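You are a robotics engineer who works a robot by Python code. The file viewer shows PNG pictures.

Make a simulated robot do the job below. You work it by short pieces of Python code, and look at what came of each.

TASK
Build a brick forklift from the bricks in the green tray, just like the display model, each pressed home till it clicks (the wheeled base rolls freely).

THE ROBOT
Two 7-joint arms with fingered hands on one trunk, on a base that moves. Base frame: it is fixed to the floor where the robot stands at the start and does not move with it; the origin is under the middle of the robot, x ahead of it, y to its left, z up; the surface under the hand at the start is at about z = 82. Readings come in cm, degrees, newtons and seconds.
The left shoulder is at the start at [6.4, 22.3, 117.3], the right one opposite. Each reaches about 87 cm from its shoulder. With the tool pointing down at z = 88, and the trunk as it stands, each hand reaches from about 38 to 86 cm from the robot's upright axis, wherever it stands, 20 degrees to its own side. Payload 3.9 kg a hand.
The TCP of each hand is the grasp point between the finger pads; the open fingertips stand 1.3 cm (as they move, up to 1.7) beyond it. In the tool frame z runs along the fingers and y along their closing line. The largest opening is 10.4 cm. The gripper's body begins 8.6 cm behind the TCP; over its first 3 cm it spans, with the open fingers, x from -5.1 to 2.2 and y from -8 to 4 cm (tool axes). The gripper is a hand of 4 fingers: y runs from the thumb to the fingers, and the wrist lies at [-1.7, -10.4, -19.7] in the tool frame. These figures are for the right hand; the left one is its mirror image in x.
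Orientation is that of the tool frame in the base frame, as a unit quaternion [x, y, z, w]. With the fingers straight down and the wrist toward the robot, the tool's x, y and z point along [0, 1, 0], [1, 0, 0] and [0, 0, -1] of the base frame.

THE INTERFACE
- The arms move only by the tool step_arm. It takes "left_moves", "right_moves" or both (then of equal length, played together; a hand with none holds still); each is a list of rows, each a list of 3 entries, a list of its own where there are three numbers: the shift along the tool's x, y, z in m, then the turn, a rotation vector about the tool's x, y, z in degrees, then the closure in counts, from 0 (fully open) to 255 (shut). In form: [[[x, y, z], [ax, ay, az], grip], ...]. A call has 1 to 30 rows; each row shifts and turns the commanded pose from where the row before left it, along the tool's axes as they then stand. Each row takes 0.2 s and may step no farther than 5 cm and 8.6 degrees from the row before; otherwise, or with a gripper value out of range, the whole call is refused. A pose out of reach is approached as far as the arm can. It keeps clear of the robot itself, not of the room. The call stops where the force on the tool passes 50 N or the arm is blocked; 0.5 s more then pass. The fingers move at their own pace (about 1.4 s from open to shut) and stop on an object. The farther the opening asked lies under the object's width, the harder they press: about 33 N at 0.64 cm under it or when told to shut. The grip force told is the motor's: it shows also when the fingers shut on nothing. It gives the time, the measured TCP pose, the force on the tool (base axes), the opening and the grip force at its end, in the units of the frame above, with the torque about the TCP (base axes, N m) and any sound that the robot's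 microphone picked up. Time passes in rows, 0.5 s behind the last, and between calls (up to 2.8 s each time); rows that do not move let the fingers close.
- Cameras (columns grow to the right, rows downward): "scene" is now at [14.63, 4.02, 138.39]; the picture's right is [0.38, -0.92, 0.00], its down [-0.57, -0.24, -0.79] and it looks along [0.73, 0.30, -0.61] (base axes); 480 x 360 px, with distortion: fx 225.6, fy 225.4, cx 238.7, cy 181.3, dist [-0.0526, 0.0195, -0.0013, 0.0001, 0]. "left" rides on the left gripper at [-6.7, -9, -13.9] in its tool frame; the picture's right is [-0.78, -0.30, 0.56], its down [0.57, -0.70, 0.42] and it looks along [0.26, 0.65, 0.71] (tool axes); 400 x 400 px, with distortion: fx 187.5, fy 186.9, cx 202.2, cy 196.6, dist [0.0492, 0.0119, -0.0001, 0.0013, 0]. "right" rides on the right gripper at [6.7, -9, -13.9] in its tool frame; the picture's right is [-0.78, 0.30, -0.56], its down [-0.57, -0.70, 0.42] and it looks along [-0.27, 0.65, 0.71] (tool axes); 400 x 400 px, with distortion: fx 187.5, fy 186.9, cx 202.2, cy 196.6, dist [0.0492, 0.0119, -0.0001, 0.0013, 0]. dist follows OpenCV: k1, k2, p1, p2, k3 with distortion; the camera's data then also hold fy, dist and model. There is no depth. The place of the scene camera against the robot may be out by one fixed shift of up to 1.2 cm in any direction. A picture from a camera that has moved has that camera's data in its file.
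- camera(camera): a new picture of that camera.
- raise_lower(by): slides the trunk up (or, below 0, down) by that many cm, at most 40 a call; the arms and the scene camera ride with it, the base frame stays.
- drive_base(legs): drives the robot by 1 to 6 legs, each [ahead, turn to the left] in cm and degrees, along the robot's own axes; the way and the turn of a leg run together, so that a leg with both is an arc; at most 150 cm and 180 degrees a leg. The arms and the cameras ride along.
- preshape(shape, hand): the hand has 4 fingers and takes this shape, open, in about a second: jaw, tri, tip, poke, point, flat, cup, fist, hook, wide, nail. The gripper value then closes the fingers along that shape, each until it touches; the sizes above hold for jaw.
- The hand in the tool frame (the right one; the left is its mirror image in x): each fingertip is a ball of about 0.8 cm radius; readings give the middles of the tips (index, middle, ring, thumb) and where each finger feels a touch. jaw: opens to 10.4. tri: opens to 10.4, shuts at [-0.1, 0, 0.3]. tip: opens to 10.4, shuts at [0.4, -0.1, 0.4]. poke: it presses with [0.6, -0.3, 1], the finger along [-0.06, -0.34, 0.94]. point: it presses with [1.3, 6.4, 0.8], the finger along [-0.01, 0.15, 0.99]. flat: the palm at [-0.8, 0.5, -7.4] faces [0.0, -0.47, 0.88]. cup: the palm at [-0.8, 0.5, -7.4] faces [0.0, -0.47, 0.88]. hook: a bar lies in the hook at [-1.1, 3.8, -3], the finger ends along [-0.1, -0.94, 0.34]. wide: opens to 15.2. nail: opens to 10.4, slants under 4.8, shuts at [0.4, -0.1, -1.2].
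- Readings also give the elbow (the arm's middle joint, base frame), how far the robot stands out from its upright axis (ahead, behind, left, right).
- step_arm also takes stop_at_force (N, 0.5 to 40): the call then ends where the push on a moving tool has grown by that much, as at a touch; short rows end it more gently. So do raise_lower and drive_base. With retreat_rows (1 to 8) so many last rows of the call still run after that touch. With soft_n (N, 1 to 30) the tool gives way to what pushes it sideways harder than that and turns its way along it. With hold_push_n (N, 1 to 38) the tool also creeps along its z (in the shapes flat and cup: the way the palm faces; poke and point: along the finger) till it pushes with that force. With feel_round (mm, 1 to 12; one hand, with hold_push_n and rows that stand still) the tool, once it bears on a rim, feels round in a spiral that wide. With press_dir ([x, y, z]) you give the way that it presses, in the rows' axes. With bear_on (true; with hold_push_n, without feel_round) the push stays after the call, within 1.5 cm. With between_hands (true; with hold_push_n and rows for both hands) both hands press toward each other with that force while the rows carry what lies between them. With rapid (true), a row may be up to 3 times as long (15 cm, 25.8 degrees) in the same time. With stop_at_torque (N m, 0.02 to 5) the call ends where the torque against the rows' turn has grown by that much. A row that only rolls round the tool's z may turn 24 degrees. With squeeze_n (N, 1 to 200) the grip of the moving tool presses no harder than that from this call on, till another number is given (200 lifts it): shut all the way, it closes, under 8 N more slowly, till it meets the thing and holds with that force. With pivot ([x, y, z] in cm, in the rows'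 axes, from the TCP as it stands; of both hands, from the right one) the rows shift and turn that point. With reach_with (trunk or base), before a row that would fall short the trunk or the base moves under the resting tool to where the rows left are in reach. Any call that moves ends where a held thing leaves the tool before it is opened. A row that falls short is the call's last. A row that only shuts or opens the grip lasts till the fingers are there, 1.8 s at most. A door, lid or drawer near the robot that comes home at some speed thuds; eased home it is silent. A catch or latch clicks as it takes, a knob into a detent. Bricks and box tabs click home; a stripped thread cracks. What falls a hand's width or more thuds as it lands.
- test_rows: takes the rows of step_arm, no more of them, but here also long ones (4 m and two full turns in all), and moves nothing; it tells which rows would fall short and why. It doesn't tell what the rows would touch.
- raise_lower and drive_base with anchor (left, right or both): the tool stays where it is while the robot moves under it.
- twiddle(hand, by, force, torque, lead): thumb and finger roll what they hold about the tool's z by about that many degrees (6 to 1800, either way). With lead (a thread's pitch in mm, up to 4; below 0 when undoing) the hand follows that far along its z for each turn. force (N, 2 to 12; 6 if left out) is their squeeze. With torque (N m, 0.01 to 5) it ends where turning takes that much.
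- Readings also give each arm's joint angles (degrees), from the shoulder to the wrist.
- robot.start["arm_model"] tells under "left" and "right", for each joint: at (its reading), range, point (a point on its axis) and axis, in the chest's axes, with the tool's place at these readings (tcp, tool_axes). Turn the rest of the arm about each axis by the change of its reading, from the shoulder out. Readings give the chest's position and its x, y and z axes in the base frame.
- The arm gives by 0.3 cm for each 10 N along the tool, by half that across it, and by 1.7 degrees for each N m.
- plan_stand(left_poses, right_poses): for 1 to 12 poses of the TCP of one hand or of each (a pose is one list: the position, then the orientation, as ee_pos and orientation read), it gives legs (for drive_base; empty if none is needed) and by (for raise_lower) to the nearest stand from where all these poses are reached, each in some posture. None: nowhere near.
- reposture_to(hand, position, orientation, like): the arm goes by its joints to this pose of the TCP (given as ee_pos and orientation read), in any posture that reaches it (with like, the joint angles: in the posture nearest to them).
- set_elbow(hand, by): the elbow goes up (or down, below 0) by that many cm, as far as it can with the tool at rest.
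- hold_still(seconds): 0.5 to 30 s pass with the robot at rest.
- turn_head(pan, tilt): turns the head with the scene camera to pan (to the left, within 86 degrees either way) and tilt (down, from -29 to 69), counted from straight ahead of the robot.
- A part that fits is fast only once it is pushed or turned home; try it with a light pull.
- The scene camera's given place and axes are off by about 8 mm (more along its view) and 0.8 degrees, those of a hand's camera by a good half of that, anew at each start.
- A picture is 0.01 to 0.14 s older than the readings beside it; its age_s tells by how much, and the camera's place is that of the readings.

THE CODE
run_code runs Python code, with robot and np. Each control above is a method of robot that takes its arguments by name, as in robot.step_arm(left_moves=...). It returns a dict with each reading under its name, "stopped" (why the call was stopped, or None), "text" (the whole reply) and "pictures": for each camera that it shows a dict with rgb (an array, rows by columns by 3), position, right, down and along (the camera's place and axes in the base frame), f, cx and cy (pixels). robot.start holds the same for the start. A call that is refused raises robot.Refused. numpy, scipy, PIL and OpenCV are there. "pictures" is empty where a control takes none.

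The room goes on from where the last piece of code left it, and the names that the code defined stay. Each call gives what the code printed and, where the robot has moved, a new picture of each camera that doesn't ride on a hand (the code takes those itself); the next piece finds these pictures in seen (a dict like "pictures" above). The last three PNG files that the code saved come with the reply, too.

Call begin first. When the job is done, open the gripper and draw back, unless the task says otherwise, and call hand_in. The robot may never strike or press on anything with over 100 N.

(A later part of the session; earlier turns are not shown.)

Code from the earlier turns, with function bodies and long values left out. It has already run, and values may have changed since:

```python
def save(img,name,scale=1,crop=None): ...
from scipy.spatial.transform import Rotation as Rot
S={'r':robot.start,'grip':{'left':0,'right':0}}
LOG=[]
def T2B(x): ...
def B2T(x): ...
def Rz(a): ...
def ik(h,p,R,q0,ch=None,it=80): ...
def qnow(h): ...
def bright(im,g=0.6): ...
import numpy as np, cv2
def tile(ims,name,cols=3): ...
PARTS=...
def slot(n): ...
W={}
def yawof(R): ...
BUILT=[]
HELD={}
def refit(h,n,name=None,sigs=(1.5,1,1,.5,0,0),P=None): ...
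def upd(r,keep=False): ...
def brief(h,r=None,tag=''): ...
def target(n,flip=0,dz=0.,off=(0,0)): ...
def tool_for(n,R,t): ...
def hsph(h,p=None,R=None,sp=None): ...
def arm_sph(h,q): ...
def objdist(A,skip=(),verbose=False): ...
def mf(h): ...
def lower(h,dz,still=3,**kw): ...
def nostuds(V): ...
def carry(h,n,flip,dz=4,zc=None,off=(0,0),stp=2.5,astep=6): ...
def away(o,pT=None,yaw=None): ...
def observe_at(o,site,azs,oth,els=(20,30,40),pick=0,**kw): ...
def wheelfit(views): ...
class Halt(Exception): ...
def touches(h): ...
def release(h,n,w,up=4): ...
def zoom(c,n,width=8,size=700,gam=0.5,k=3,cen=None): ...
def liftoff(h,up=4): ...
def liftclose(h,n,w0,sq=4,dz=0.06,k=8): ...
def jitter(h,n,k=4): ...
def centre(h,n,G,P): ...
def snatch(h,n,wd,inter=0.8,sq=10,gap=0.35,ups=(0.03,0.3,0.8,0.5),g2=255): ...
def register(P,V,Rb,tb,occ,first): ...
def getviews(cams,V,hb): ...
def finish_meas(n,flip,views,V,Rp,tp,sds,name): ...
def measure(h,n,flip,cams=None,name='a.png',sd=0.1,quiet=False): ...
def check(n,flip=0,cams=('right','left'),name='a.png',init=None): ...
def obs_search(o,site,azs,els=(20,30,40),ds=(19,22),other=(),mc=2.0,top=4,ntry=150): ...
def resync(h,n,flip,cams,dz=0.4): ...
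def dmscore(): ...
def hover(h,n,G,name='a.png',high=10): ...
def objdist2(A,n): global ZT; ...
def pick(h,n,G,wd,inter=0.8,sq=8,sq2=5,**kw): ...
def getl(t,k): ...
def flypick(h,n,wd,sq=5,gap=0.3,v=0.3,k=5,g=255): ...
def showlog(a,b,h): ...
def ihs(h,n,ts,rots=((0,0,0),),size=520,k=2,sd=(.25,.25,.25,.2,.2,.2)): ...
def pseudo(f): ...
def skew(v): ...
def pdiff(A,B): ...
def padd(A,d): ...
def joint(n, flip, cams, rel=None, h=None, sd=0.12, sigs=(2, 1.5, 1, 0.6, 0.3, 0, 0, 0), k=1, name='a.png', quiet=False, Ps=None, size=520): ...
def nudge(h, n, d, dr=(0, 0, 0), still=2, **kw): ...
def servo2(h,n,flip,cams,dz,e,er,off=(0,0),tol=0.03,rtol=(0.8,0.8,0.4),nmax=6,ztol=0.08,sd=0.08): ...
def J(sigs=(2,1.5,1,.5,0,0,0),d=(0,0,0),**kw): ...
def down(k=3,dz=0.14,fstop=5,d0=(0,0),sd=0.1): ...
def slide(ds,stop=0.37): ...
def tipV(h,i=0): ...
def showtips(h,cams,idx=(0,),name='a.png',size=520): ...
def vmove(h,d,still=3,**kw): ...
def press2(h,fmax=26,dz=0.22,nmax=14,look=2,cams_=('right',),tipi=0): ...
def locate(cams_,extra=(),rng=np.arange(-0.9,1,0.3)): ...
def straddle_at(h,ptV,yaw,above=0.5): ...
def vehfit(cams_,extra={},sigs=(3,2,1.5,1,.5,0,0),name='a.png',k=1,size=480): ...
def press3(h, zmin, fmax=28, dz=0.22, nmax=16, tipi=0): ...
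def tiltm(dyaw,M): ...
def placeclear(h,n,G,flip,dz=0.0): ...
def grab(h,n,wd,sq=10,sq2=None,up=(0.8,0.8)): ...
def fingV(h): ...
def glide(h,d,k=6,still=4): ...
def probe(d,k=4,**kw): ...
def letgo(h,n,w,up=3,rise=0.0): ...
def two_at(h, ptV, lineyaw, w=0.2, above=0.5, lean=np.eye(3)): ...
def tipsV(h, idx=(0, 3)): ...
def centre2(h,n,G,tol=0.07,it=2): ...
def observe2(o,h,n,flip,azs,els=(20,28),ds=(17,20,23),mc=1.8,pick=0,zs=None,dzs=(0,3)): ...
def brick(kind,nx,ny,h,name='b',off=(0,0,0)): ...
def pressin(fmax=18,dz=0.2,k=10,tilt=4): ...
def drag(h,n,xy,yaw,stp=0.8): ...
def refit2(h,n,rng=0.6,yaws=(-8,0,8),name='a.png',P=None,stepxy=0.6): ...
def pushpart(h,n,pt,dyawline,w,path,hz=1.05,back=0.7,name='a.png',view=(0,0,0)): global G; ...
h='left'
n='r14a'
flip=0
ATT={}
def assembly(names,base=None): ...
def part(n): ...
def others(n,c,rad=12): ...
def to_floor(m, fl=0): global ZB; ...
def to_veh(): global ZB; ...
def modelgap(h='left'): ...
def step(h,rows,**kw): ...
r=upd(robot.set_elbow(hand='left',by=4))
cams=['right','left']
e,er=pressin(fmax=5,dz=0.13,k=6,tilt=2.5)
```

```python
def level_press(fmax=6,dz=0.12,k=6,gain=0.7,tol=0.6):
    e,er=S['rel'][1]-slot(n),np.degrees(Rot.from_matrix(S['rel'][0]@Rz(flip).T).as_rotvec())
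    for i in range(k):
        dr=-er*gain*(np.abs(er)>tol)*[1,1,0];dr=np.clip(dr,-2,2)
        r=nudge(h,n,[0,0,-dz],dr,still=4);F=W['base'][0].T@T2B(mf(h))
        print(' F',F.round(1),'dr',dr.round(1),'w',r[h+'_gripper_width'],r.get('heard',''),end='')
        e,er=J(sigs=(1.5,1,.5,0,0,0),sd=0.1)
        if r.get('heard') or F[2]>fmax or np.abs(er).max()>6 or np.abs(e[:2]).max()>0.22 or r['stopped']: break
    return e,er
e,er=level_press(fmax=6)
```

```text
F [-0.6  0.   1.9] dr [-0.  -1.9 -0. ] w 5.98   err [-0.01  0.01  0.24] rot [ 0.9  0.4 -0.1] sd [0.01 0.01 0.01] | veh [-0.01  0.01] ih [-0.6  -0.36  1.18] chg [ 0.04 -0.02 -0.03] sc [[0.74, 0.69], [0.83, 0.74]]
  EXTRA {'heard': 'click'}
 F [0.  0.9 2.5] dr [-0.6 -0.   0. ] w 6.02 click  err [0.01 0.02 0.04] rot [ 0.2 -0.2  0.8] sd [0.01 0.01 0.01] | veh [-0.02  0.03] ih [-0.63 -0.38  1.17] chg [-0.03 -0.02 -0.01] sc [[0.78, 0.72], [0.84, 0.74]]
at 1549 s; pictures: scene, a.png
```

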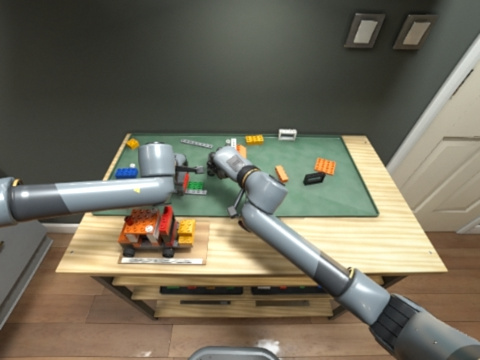

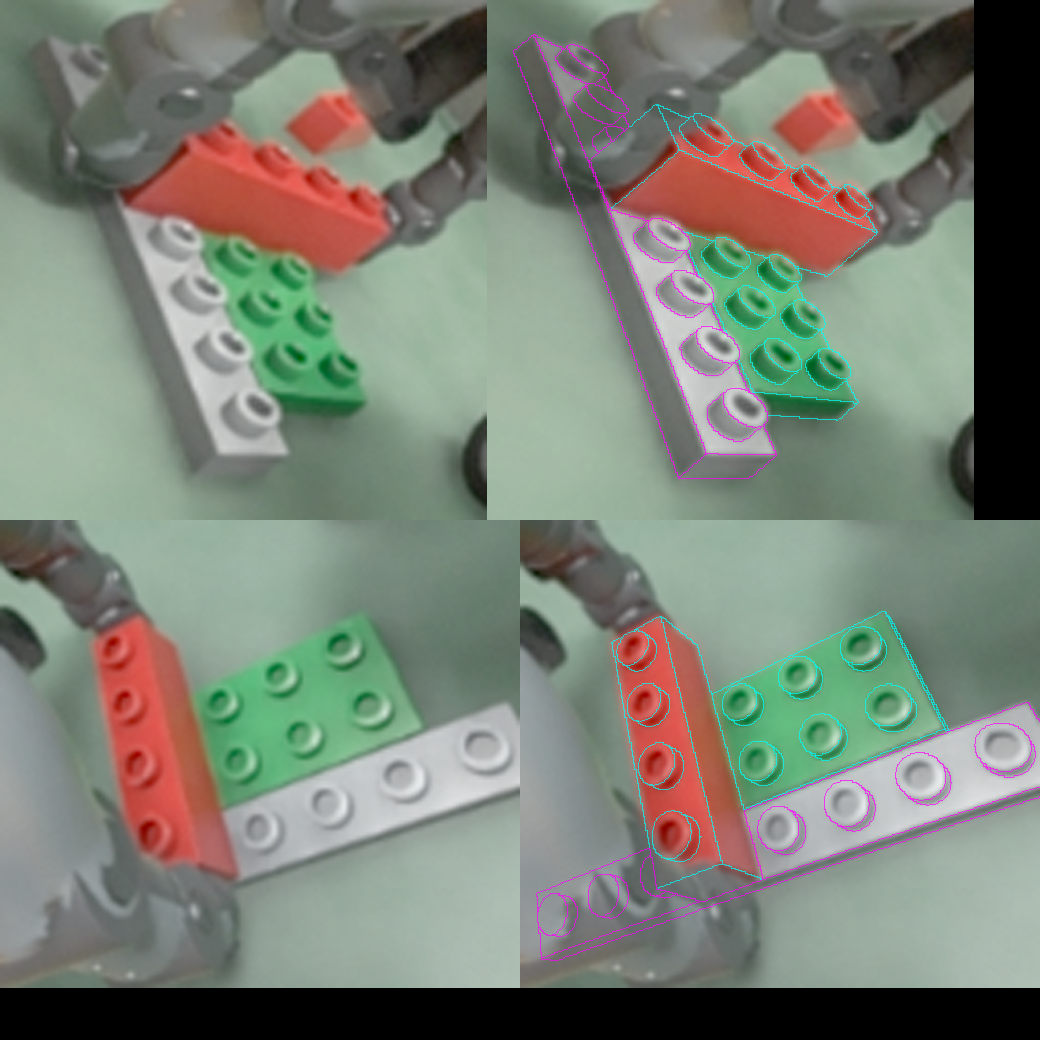

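```python
import inspect
print(PARTS)
for k in W: 
    print(k, B2T(W[k][1]).round(2), round(yawof(W[k][0]),1))
brief('left');brief('right')
```

```text
(n, flip, cams, rel=None, h=None, sd=0.12, sigs=(2, 1.5, 1, 0.6, 0.3, 0, 0, 0), k=1, name='a.png', quiet=False, Ps=None, size=520, rsd=(0.4, 0.4, 0.4, 0.1, 0.1, 0.1))
{'k24': ('box', 2, 4, 3, 0, 0, 0), 'slope': ('slope', 2, 4, 3, 0, 0, 3), 'o14a': ('box', 1, 4, 3, 2, 0, 0), 'k14': ('box', 1, 4, 1, 2, 0, 3), 'w_a': ('win', 1, 4, 6, 2, 0, 4), 'g_r': ('box', 8, 1, 1, 3, 0, 0), 'g_l': ('box', 8, 1, 1, 3, 3, 0), 'blue': ('box', 1, 2, 3, 3, 1, 0), 'green': ('box', 4, 2, 1, 4, 1, 0), 'o14b': ('box', 1, 4, 3, 5, 0, 1), 'w_b': ('win', 1, 4, 6, 5, 0, 4), 'r14a': ('box', 1, 4, 3, 7, 0, 1), 'kwin': ('win', 1, 4, 6, 7, 0, 4), 'r14b': ('box', 1, 4, 3, 7, 0, 10), 'y24': ('box', 2, 4, 3, 9, 0, 1), 'y22': ('box', 2, 2, 3, 9, 1, 4), 'roof': ('box', 4, 4, 1, 2, 0, 10), 'beacon': ('round', 1, 1, 3, 2, 1, 11), 'l_r': ('round', 1, 1, 1, 5, 0, 11), 'l_l': ('round', 1, 1, 1, 5, 3, 11)}
base [72.4 11.3 82.5] 87.5
w_a [0. 0. 0.] -20.7
w_b [ 98.18 -18.26  82.5 ] -1.1
y24 [95.71 -5.53 82.5 ] 8.0
l_r [95.37  4.34 82.5 ] -20.7
o14a [0. 0. 0.] -20.7
blue [0. 0. 0.] -20.7
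beacon [67.1  -8.87 82.5 ] -20.7
r14a [75.73 19.38 82.5 ] -15.7
g_r [93.79 16.28 82.5 ] -105.4
y22 [92.1  40.07 82.5 ] 53.0
l_l [81.21 36.64 82.5 ] -20.7
blue24 [76.85 37.1  82.5 ] 4.2
r22 [64.87 33.86 82.5 ] 5.8
k14 [0. 0. 0.] -20.7
g_l [0. 0. 0.] -20.7
r14b [82.4 26.5 82.5] 125.0
slope [0. 0. 0.] -20.7
kwin [ 75.6  -24.21  82.5 ] -166.0
roof [ 83.17 -30.14  82.5 ] 157.6
k24 [0. 0. 0.] -20.7
o14b [ 78.6  -13.26  82.5 ] 110.9
veh [82.21  4.25 82.5 ] 91.1
 T [73.   17.52 84.36] F [-0.4  0.9  2.3] M [-0.01  0.06  0.02] w 6.02 gf 9.7 tips [[-1.04, 3.36, 0.39], [1.0, -0.11, -5.68], [-0.11, -3.98, 0.31]] {'mean force': [-0.88, -0.26, 2.48], 'touch': [[-0.9, 2.91, 0.42], None, None, [-0.13, -3.37, 0.32]]} 
 T [75.14  6.61 90.05] F [0.4 0.3 0. ] M [-0.02  0.01 -0.04] w 0.03 gf 0.0 tips [[0.85, -0.5, -5.62], [-1.11, -0.71, -5.58], [2.12, 1.71, -1.77]] {'mean force': [0.16, 0.06, -0.34]}
at 1549 s; pictures: none, as the robot has not moved
```

```python
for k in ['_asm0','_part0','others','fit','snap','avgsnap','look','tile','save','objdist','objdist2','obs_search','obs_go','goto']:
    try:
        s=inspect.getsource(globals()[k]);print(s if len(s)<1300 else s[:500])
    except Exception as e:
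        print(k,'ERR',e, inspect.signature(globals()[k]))
e,er=J(sigs=(1.5,1,.5,0,0,0),sd=0.1)
```

```text
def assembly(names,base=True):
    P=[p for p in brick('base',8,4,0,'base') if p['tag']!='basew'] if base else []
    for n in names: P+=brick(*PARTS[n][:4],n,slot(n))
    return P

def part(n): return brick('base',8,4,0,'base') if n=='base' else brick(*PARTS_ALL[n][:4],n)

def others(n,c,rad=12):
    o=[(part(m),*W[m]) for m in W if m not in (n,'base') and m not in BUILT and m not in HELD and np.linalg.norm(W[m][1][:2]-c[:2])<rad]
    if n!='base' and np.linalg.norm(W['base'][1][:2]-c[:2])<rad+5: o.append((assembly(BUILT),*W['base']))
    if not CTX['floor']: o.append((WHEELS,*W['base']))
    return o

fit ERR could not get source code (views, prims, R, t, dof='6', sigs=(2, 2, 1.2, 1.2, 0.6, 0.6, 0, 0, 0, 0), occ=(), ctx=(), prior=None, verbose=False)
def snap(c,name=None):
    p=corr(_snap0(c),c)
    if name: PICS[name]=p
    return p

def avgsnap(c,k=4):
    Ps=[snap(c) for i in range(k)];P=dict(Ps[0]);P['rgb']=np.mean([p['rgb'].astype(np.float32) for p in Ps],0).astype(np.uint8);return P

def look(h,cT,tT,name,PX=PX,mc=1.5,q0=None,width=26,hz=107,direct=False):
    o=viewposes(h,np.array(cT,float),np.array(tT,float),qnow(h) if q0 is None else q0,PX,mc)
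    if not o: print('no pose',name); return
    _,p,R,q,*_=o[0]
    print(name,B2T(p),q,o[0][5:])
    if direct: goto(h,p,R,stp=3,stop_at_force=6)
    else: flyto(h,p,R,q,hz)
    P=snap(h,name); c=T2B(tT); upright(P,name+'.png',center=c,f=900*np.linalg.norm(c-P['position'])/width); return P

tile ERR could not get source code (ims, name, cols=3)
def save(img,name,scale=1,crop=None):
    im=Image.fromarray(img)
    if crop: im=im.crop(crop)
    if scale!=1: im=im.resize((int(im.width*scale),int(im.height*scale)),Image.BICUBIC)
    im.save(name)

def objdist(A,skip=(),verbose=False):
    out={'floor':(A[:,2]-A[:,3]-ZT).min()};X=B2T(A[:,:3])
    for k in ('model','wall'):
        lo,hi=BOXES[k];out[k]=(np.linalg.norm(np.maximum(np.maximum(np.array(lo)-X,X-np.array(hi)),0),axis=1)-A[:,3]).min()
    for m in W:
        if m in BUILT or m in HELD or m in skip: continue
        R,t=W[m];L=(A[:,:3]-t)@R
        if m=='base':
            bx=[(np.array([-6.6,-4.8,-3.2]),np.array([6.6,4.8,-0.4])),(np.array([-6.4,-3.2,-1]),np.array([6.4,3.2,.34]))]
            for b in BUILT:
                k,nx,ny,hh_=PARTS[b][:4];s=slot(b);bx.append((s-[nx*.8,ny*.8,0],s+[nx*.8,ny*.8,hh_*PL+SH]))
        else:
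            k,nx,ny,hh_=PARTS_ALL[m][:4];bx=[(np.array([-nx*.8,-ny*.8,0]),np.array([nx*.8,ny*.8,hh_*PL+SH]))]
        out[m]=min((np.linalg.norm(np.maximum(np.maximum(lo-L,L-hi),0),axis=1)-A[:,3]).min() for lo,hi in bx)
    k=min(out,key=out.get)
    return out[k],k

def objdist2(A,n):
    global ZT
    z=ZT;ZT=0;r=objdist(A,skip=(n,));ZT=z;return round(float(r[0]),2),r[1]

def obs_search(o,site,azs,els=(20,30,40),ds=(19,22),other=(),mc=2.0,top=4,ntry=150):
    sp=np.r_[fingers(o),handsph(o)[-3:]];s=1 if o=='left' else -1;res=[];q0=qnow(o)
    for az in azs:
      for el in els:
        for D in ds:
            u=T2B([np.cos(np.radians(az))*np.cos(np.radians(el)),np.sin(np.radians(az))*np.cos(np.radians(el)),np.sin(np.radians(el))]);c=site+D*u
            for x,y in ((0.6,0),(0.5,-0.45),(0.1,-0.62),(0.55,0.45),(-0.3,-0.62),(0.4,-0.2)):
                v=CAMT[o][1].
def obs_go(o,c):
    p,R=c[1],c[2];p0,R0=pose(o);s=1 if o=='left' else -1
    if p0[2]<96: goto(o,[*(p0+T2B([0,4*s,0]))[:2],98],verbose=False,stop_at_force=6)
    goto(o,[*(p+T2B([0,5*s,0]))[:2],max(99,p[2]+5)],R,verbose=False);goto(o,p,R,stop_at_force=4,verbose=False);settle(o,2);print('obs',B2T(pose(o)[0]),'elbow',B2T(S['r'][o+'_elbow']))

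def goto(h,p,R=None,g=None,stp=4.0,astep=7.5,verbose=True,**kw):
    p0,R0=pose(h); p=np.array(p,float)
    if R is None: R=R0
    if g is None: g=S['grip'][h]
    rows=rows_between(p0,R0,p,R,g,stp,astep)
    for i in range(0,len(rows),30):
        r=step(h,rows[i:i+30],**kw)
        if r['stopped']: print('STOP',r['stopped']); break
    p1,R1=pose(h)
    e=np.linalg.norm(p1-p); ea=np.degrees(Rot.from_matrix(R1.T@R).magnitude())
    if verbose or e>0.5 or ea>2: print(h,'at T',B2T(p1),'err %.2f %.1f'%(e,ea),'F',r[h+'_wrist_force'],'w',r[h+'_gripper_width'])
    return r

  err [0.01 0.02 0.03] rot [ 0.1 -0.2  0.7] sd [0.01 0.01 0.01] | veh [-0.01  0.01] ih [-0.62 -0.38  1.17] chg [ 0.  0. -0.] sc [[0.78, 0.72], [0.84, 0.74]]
at 1549 s; pictures: a.png
```

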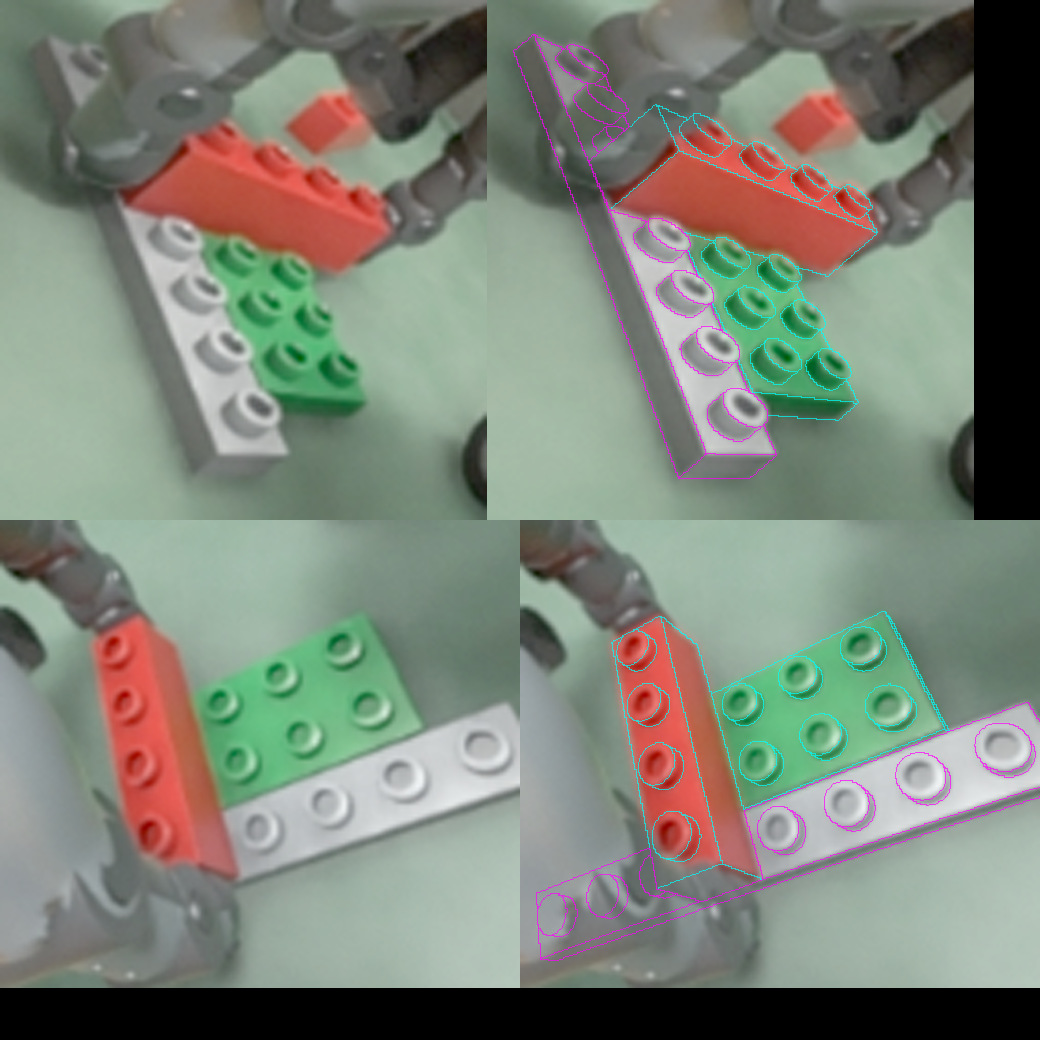

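```python
k0=len(LOG)
lower(h,-0.15,still=4);brief(h)
lower(h,-0.5,still=4);brief(h)
lower(h,-1.0,still=4);brief(h)
print([getl(t,'heard') for t in LOG[k0:] if getl(t,'heard')])
ATT['r14a'].append('g_l');BUILT[:]=[]
ims=[]
ims.append(zoom('right',n,width=16,size=600,cen=target(n)[1]+[0,0,1]))
ims.append(ihs(h,n,[HELD[n][2]],size=500))
tile(ims,'a.png',2)
```

```text
T [73.04 17.59 84.42] F [-0.3 -0.1 -0.3] M [-0.    0.02 -0.01] w 6.0 gf 10.4 tips [[-1.04, 3.36, 0.39], [1.0, -0.11, -5.68], [-0.11, -3.98, 0.31]] {'mean force': [0.14, -0.12, -0.05], 'touch': [[-0.92, 2.93, 0.36], None, None, [-0.05, -3.39, 0.33]]} 
 T [73.   17.64 84.94] F [ 0.1 -0.5 -0.1] M [ 0.02  0.03 -0.02] w 5.99 gf 9.7 tips [[-1.04, 3.36, 0.39], [1.0, -0.11, -5.68], [-0.11, -3.98, 0.31]] {'mean force': [0.2, 0.22, -0.1], 'touch': [[-0.89, 2.9, 0.5], None, None, [-0.07, -3.37, 0.26]]} 
 T [73.07 17.6  86.13] F [ 0.1 -0.1 -0.4] M [ 0.01 -0.01  0.02] w 5.87 gf 10.0 tips [[-1.04, 3.36, 0.39], [1.0, -0.11, -5.68], [-0.11, -3.98, 0.31]] {'mean force': [0.22, 0.36, 0.04], 'touch': [[-0.89, 2.91, 0.39], None, None, [-0.1, -3.37, 0.28]]} 
[]
  ih 0.77 [-0.59 -0.37  1.15] [0.1 1.6 1.4] z 84.83
at 1553 s; pictures: scene, a.png
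```

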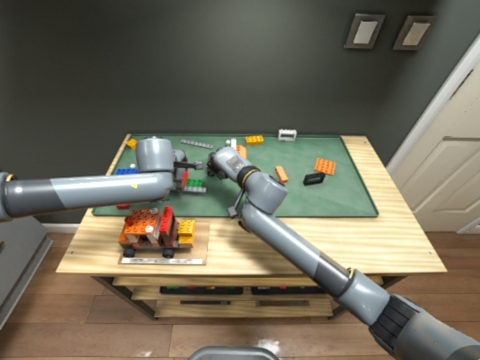

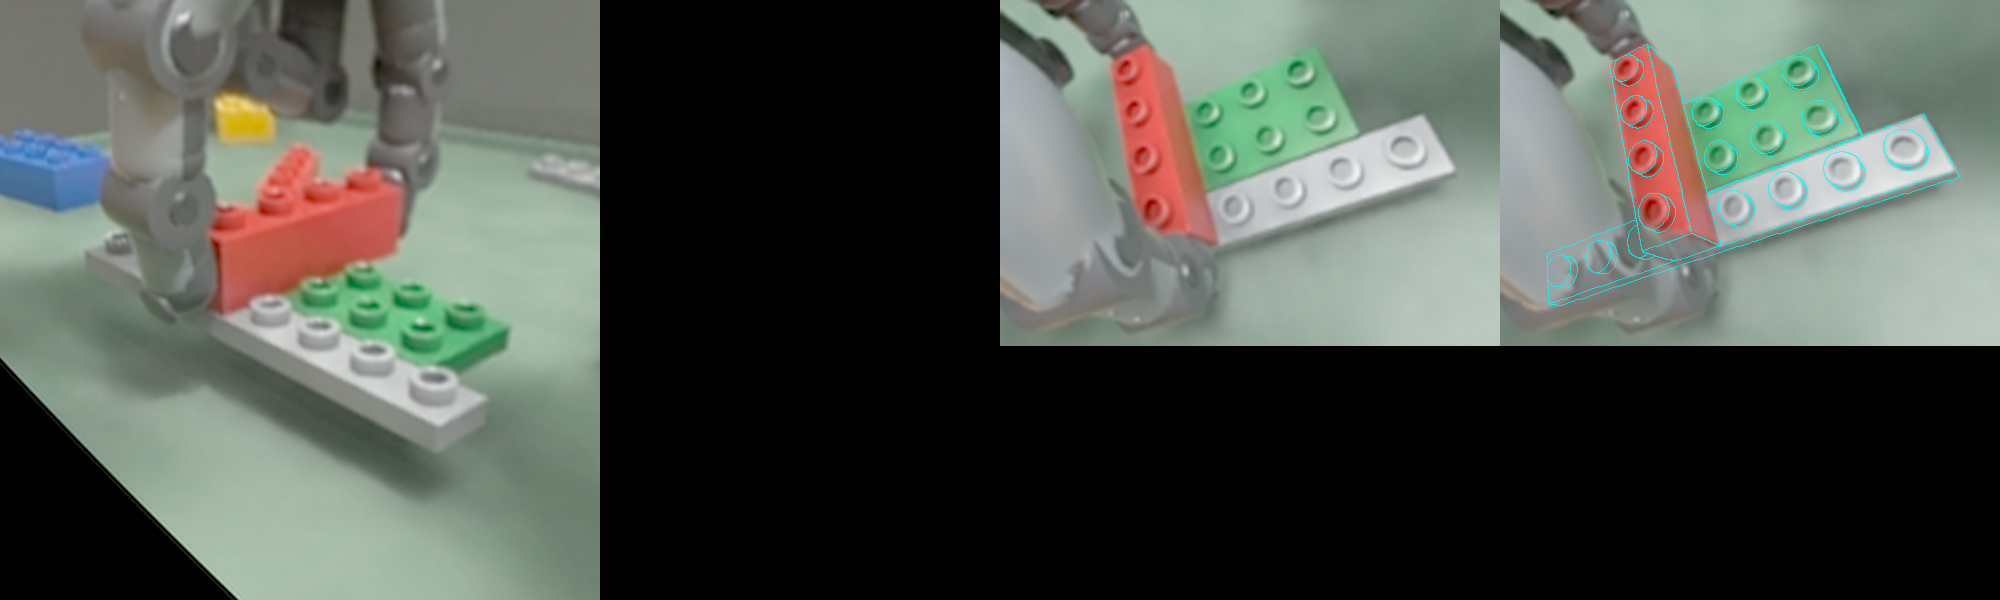

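```python
W.pop('g_l',None)
away('right')
to_floor('g_r',fl=180)
print(B2T(W['base'][1]),yawof(W['base'][0]))
p,R=tool_for(n,*target(n,flip,0));q,e_,m=ik(h,p,R,qnow(h));print(B2T(p),q.round(),e_,m)
sp=hsph(h,p,R);print(objdist2(sp,n),objdist(arm_sph(h,q)))
X=B2T(sp[:,:3]);low=sp[:,2]-sp[:,3]<85;print(np.c_[X[low],sp[low,3]].round(1))
```

```text
[90.21 12.29 82.5 ] 74.59757001911157
[92.13 18.26 84.27] [ 63.  32. -62.  51.  56. -46.  31.] 1.6426818240414806e-14 49.36511454068481
(-0.18, 'base') (np.float64(5.8231768551268654), 'model')
[[95.3 16.8 83.9  0.8]
 [95.6 16.8 84.6  0.9]
 [95.9 16.8 85.2  0.9]
 [95.9 16.8 85.2  0.9]
 [88.1 18.7 84.   0.8]
 [87.8 18.7 84.7  0.9]
 [87.5 18.8 85.4  1. ]]
at 1559 s; pictures: scene
```

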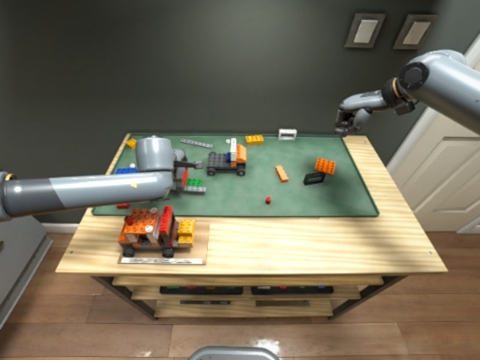

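```python
carry(h,n,flip,dz=3.5,zc=90,off=(0,0.8))
cams=['left']
out=vehfit(['left'],sigs=(4,3,2,1.5,1,.5,0,0),name='b.png')
P=refit(h,'veh','c.png',sigs=(2.5,2,1.5,1,.5,0,0))
save(bright(P['rgb'],0.6),'a.png',2)
```

```text
carry to [91.36 18.48 87.77] yaw -6 [ 64.  38. -62.  60.  56. -50.  34.] 0.0 58
  to other arm 34.8
 T [91.35 18.54 87.69] F [0.1 0.9 0.5] M [-0.02  0.01  0.01] w 6.03 gf 9.6 tips [[-1.04, 3.36, 0.39], [1.0, -0.11, -5.68], [-0.03, -4.05, 0.27]] {'mean force': [0.11, -0.18, 0.2], 'touch': [[-0.87, 2.88, 0.37], None, None, [-0.1, -3.48, 0.21]]} 
  veh left [90.27 12.32 82.5 ] yaw 74.7 [0.83]
refit veh [82.26  4.22 82.5 ] yaw 91.0 moved [ 0.05 -0.02  0.  ] -0.1 [0.75]
at 1564 s; pictures: scene, b.png, c.png, a.png
```

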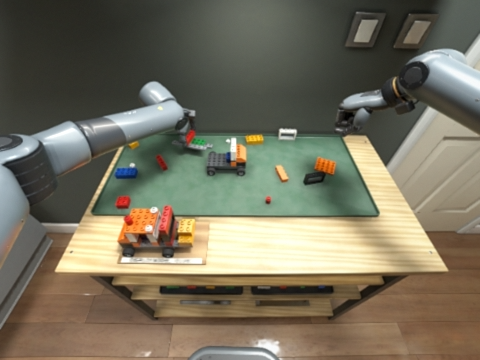

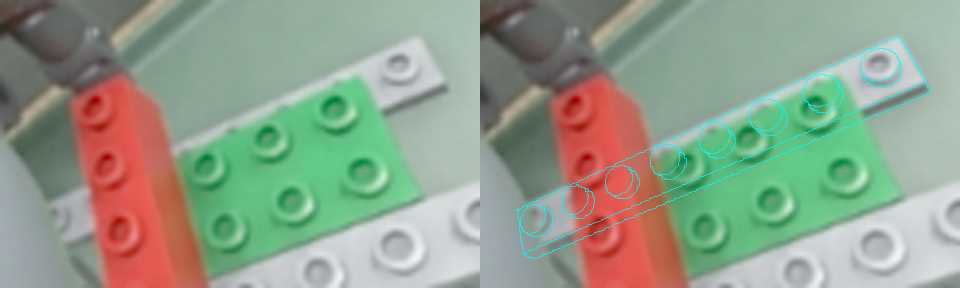

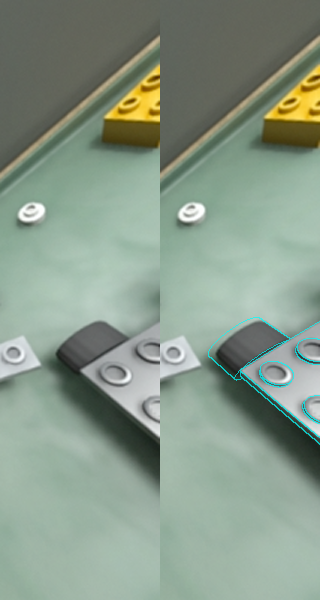

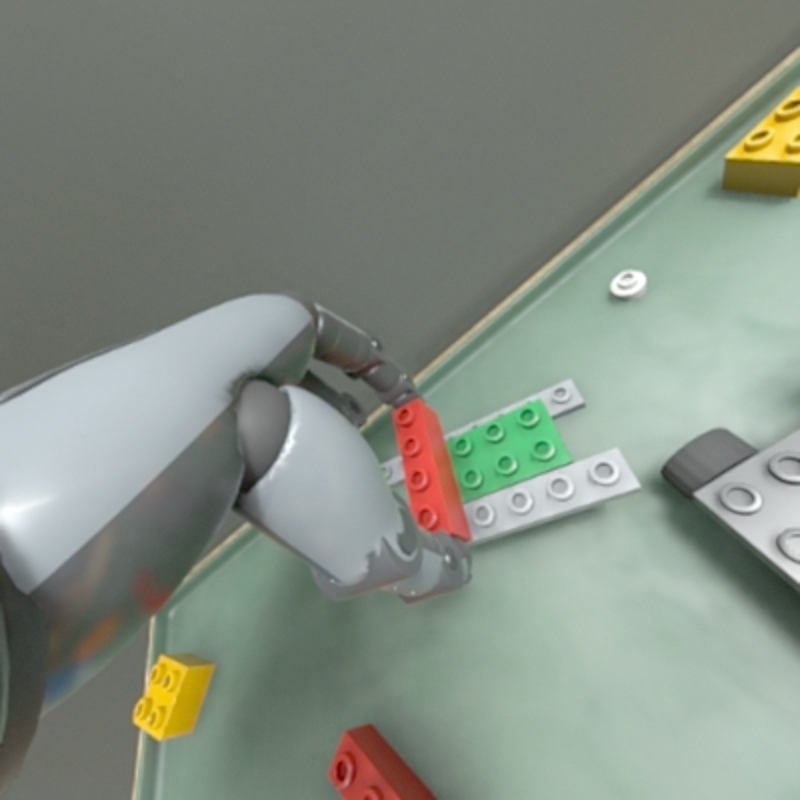

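```python
try:
    O=observe2('right',h,n,flip,azs=(-95,-110,-125),els=(25,35,45),ds=(17,20,23),zs=0)
    cams=['right','left']
    out=vehfit(cams,sigs=(4,3,2,1.5,1,.5,0,0),name='b.png')
except AssertionError as ex: print('no pose')
```

```text
none of 13 {'ik': 13}
no pose
at 1564 s; pictures: none, as the robot has not moved
```

```python
try:
    O=observe2('right',h,n,flip,azs=(-100,-115,-130,-145),els=(25,35,45),ds=(23,26,29),zs=0)
    cams=['right','left']
    out=vehfit(cams,sigs=(4,3,2,1.5,1,.5,0,0),name='b.png')
except AssertionError as ex: print('no pose')
```

```text
[95.4  8.3 93.8] (-130, 45, 26, 0.6, 0) hand 3.7 obj 4.6 [ 82.   4. -58.  21.  90. -27. -40.] 19
[94.8  6.5 92.1] (-130, 45, 26, 0.6, 0) hand 3.7 obj 3.3 [ 75.  10. -58.  35.  69. -27.  -6.] 33
[94.6  2.5 91.4] (-130, 45, 26, 0.5, -0.45) hand 3.7 obj 3.1 [ 87.   3. -91.  21.  89. -35. -11.] 19
obs [95.36  8.24 93.89] elbow [ 49.54 -13.61 114.16]
  veh right [90.03 12.39 82.5 ] yaw 74.4 [0.84]
  veh left [90.27 12.33 82.5 ] yaw 74.5 [0.81]
at 1570 s; pictures: scene, b.png
```

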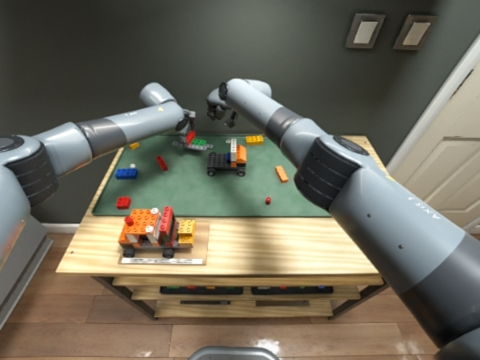

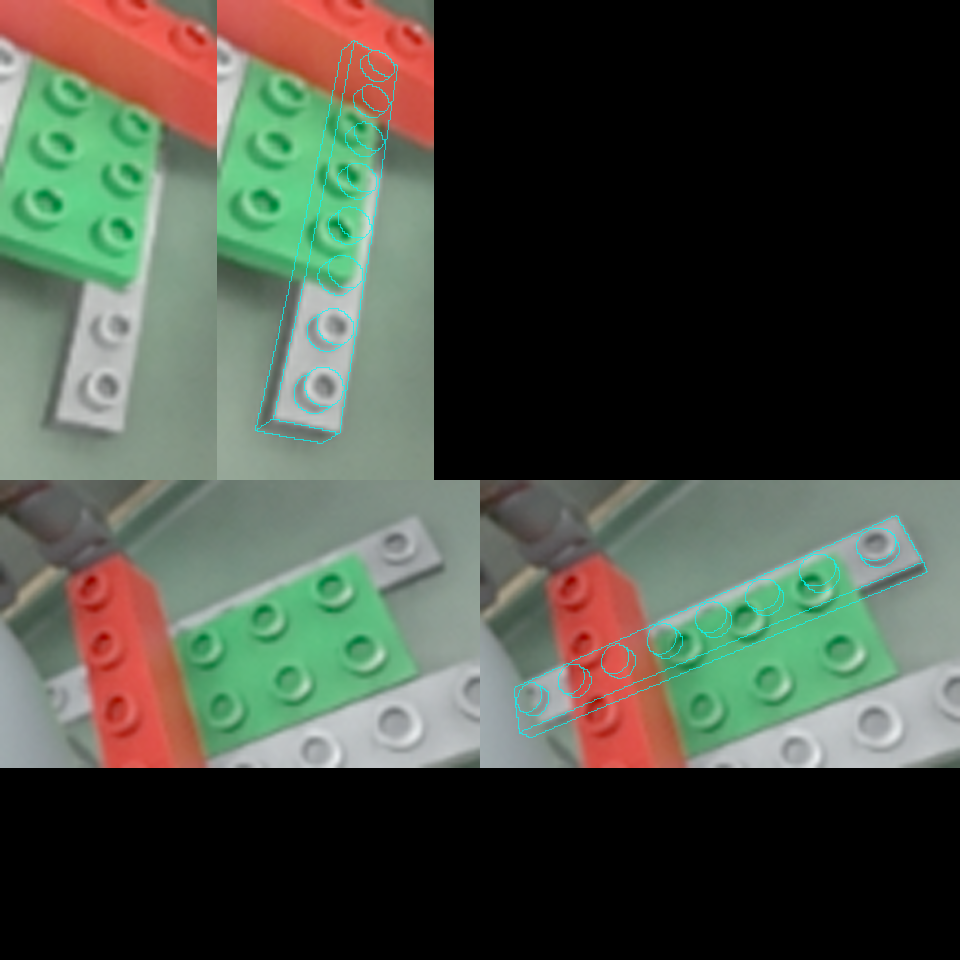

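```python
e,er=joint(n,flip,cams,h=h,sd=0.3)
e,er=servo2(h,n,flip,cams,1.3,e,er,off=(0,0.25),tol=0.05,nmax=4,sd=0.12)
```

```text
err [-0.06  0.72  3.42] rot [0.3 0.4 0.7] sd [0.02 0.03 0.04] | veh [ 0.05 -0.05] ih [-0.64 -0.39  1.18] chg [-0.05 -0.02  0.03] sc [[0.78, 0.77], [0.8, 0.77]]
  err [0.09 0.28 1.46] rot [-0.1  0.3 -0.4] sd [0.01 0.02 0.03] | veh [0.01 0.  ] ih [-0.61 -0.38  1.19] chg [0.03 0.01 0.01] sc [[0.75, 0.76], [0.79, 0.76]]
  err [-0.01  0.25  1.32] rot [-0.1  0.1 -0.3] sd [0.01 0.02 0.03] | veh [ 0.   -0.01] ih [-0.61 -0.37  1.2 ] chg [0. 0. 0.] sc [[0.74, 0.76], [0.79, 0.76]]
at 1572 s; pictures: scene, a.png
```

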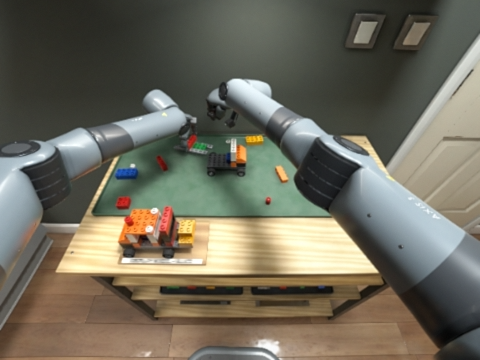

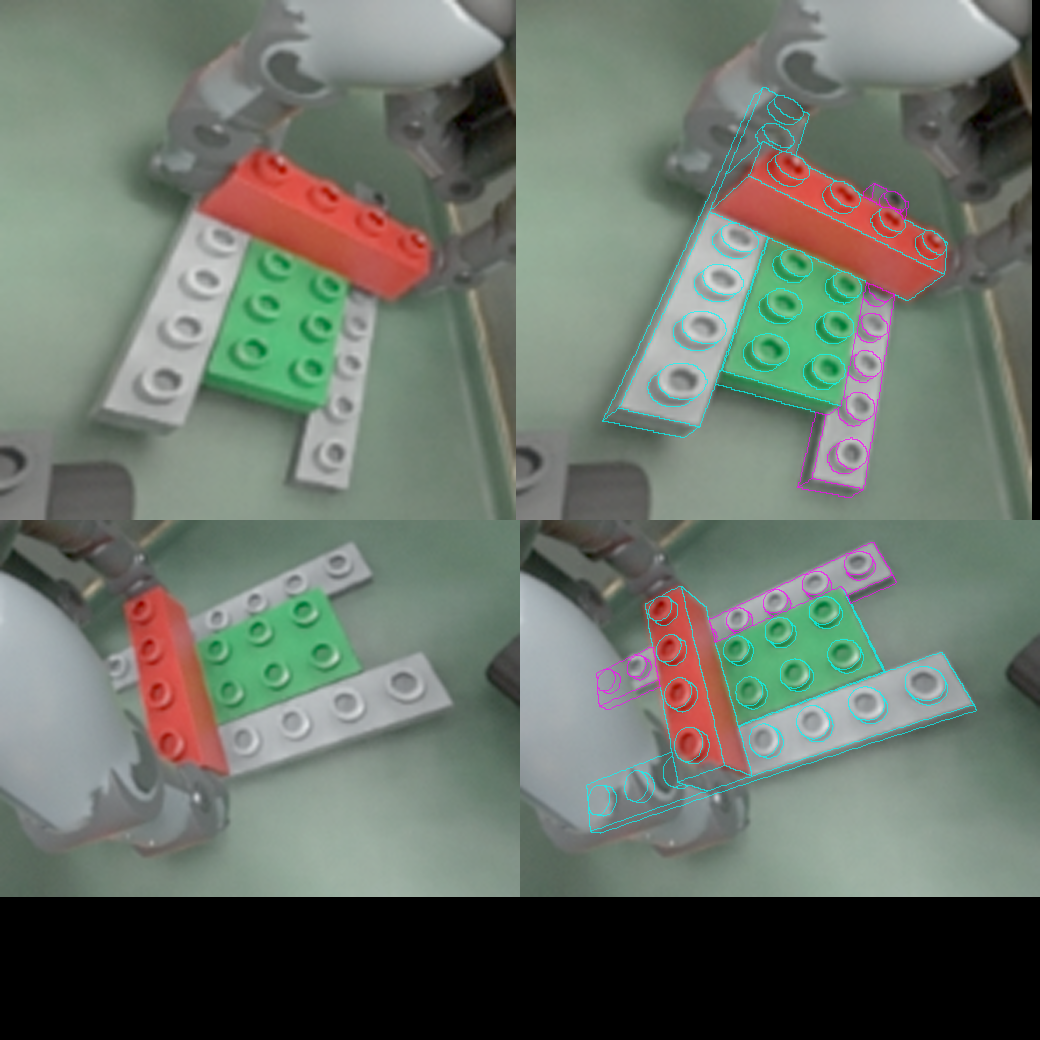

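```python
e,er=servo2(h,n,flip,cams,0.52,e,er,off=(0,0.18),tol=0.035,nmax=4,ztol=0.05)
e,er=probe([0,-0.28,-0.02],k=5,sd=0.15)
```

```text
err [0.   0.24 0.51] rot [0.1 0.2 0. ] sd [0.01 0.01 0.02] | veh [ 0.   -0.01] ih [-0.61 -0.39  1.19] chg [ 0.   -0.01 -0.01] sc [[0.75, 0.77], [0.81, 0.77]]
  err [0.   0.21 0.52] rot [0.2 0.2 0. ] sd [0.01 0.01 0.02] | veh [-0.01  0.01] ih [-0.61 -0.38  1.19] chg [-0.  0.  0.] sc [[0.75, 0.77], [0.81, 0.77]]
[0, -0.28, -0.02] F [-0.  -0.2 -0.2] w 6.07   err [-0.07  0.    0.59] rot [-0.1 -0.1  0. ] sd [0.01 0.01 0.02] | veh [ 0.   -0.07] ih [-0.6  -0.39  1.18] chg [ 0.   -0.   -0.01] sc [[0.73, 0.77], [0.79, 0.76]]
at 1576 s; pictures: scene, a.png
```

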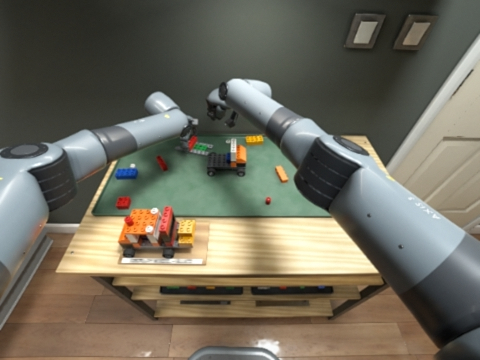

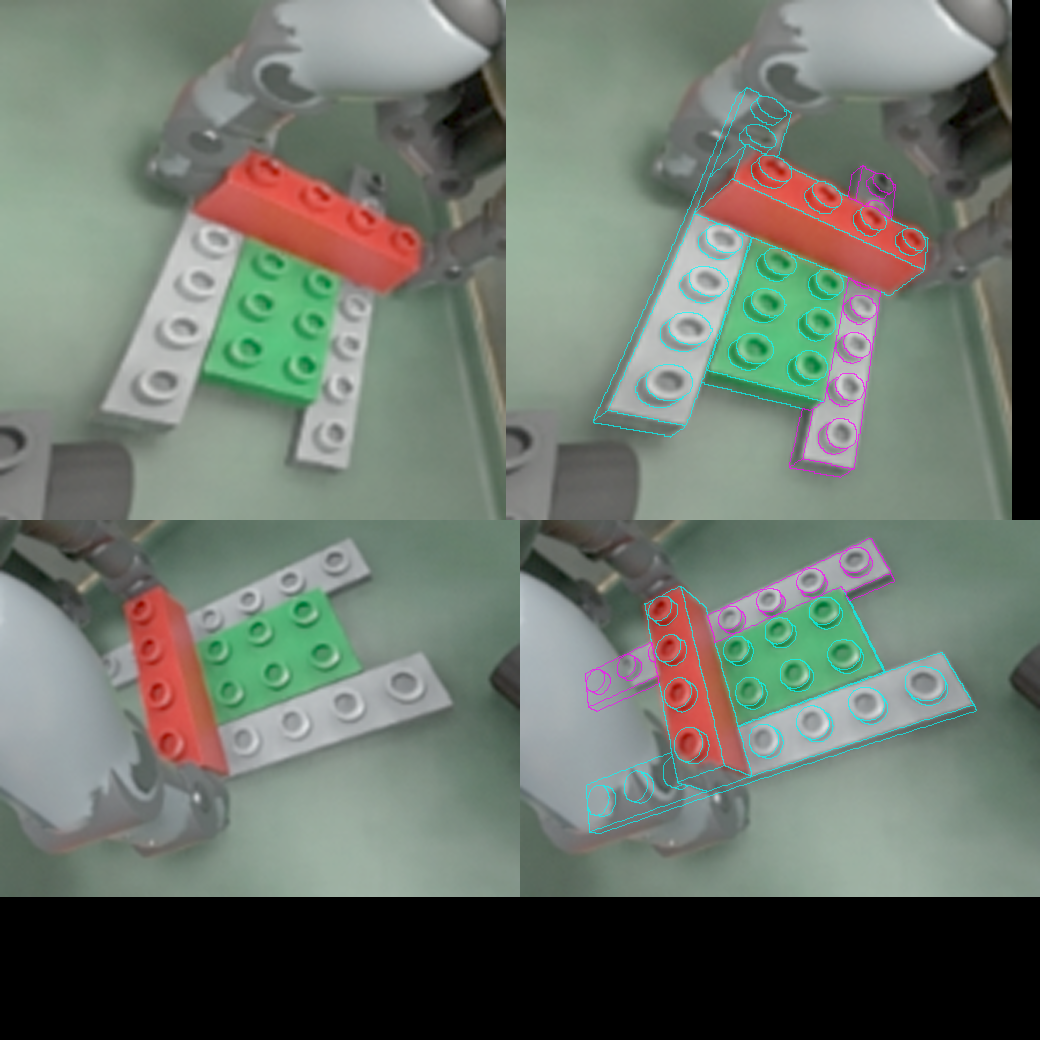

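```python
e,er=probe([0.06,-0.02,-0.12],k=4,sd=0.1)
e,er=probe([-e[0]*0.7,-0.02,-0.14],k=4,sd=0.1)
```

```text
[0.06, -0.02, -0.12] F [-0.2 -0.1 -0.2] w 6.07   err [-0.01  0.01  0.45] rot [ 0.1  0.1 -0.5] sd [0.01 0.01 0.02] | veh [-0.   -0.09] ih [-0.61 -0.39  1.18] chg [-0.  0.  0.] sc [[0.73, 0.77], [0.79, 0.76]]
[np.float64(0.005126024788475103), -0.02, -0.14] F [-0.2  0.7  0.2] w 6.07   err [-0.01  0.    0.41] rot [ 0.   0.5 -0.5] sd [0.01 0.01 0.02] | veh [ 0.03 -0.01] ih [-0.61 -0.39  1.18] chg [-0.01 -0.    0.  ] sc [[0.73, 0.77], [0.8, 0.77]]
at 1580 s; pictures: scene, a.png
```

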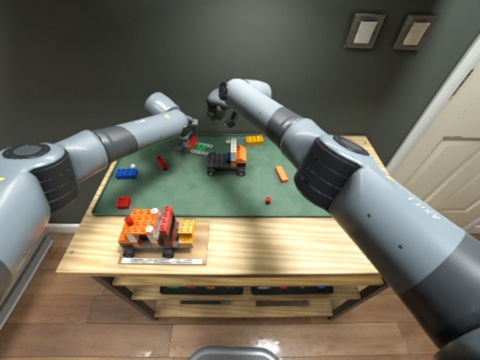

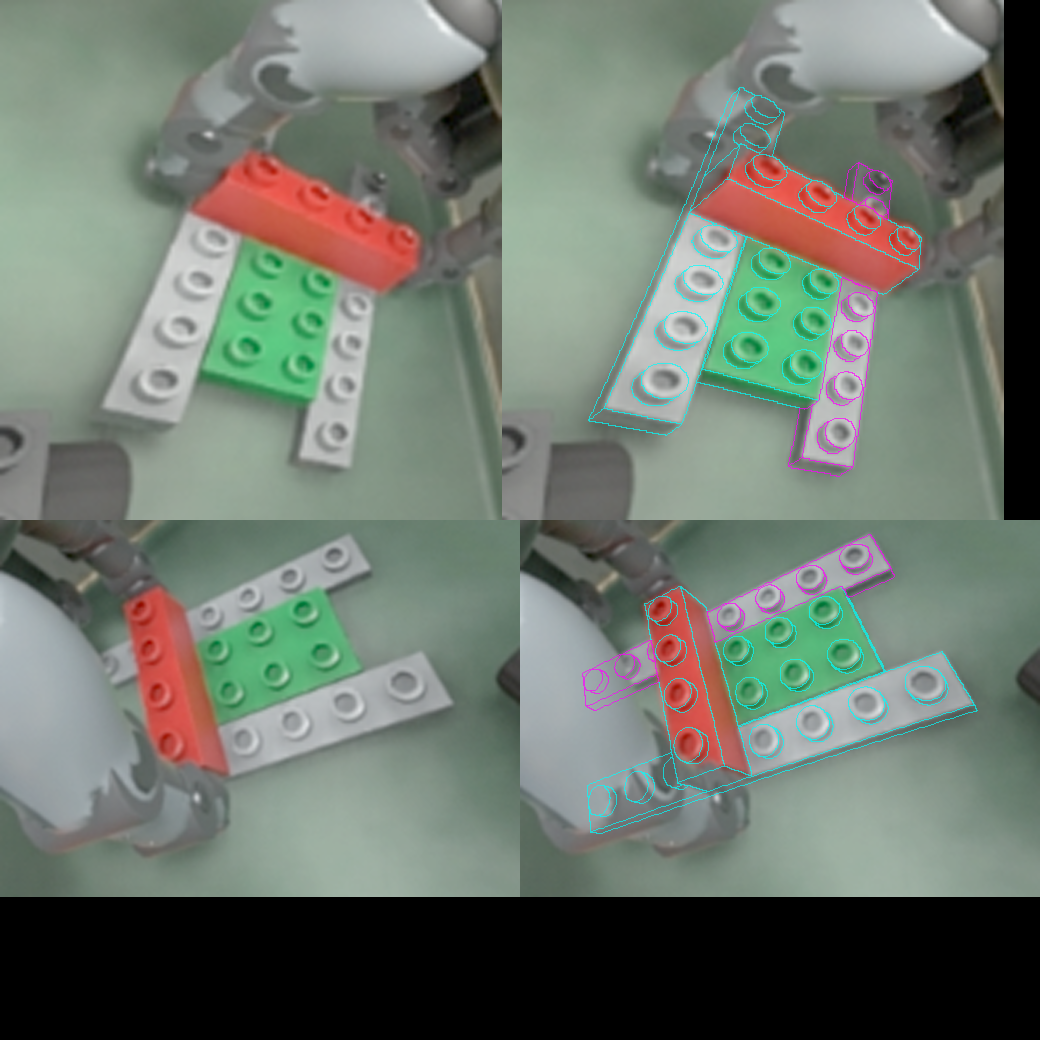

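```python
e,er=level_press(fmax=6,dz=0.12,k=7)
```

```text
F [0.3 0.4 2.1] dr [-0. -0.  0.] w 6.07   err [-0.01  0.01  0.33] rot [-0.4  0.9 -0.4] sd [0.01 0.01 0.02] | veh [ 0.01 -0.02] ih [-0.62 -0.39  1.16] chg [-0.    0.   -0.02] sc [[0.73, 0.77], [0.8, 0.76]]
 F [-0.3  0.4  2.6] dr [ 0.  -0.6  0. ] w 6.07   err [-0.    0.01  0.22] rot [-0.6 -0.  -0.6] sd [0.01 0.01 0.02] | veh [ 0.01 -0.  ] ih [-0.62 -0.39  1.14] chg [-0.01 -0.   -0.02] sc [[0.74, 0.77], [0.8, 0.76]]
 F [-0.6 -0.1  3. ] dr [0.4 0.  0. ] w 6.07   err [-0.    0.01  0.15] rot [-0.8 -0.4 -0.7] sd [0.01 0.01 0.02] | veh [-0.   -0.02] ih [-0.62 -0.39  1.13] chg [ 0.    0.   -0.02] sc [[0.74, 0.77], [0.81, 0.76]]
  EXTRA {'heard': 'click'}
 F [-0.4  1.   3.6] dr [0.5 0.  0. ] w 6.04 click  err [0.   0.01 0.15] rot [-0.4 -0.6 -0.6] sd [0.01 0.01 0.02] | veh [ 0.05 -0.1 ] ih [-0.63 -0.42  1.1 ] chg [-0.   -0.03 -0.02] sc [[0.74, 0.75], [0.8, 0.76]]
at 1585 s; pictures: scene, a.png
```

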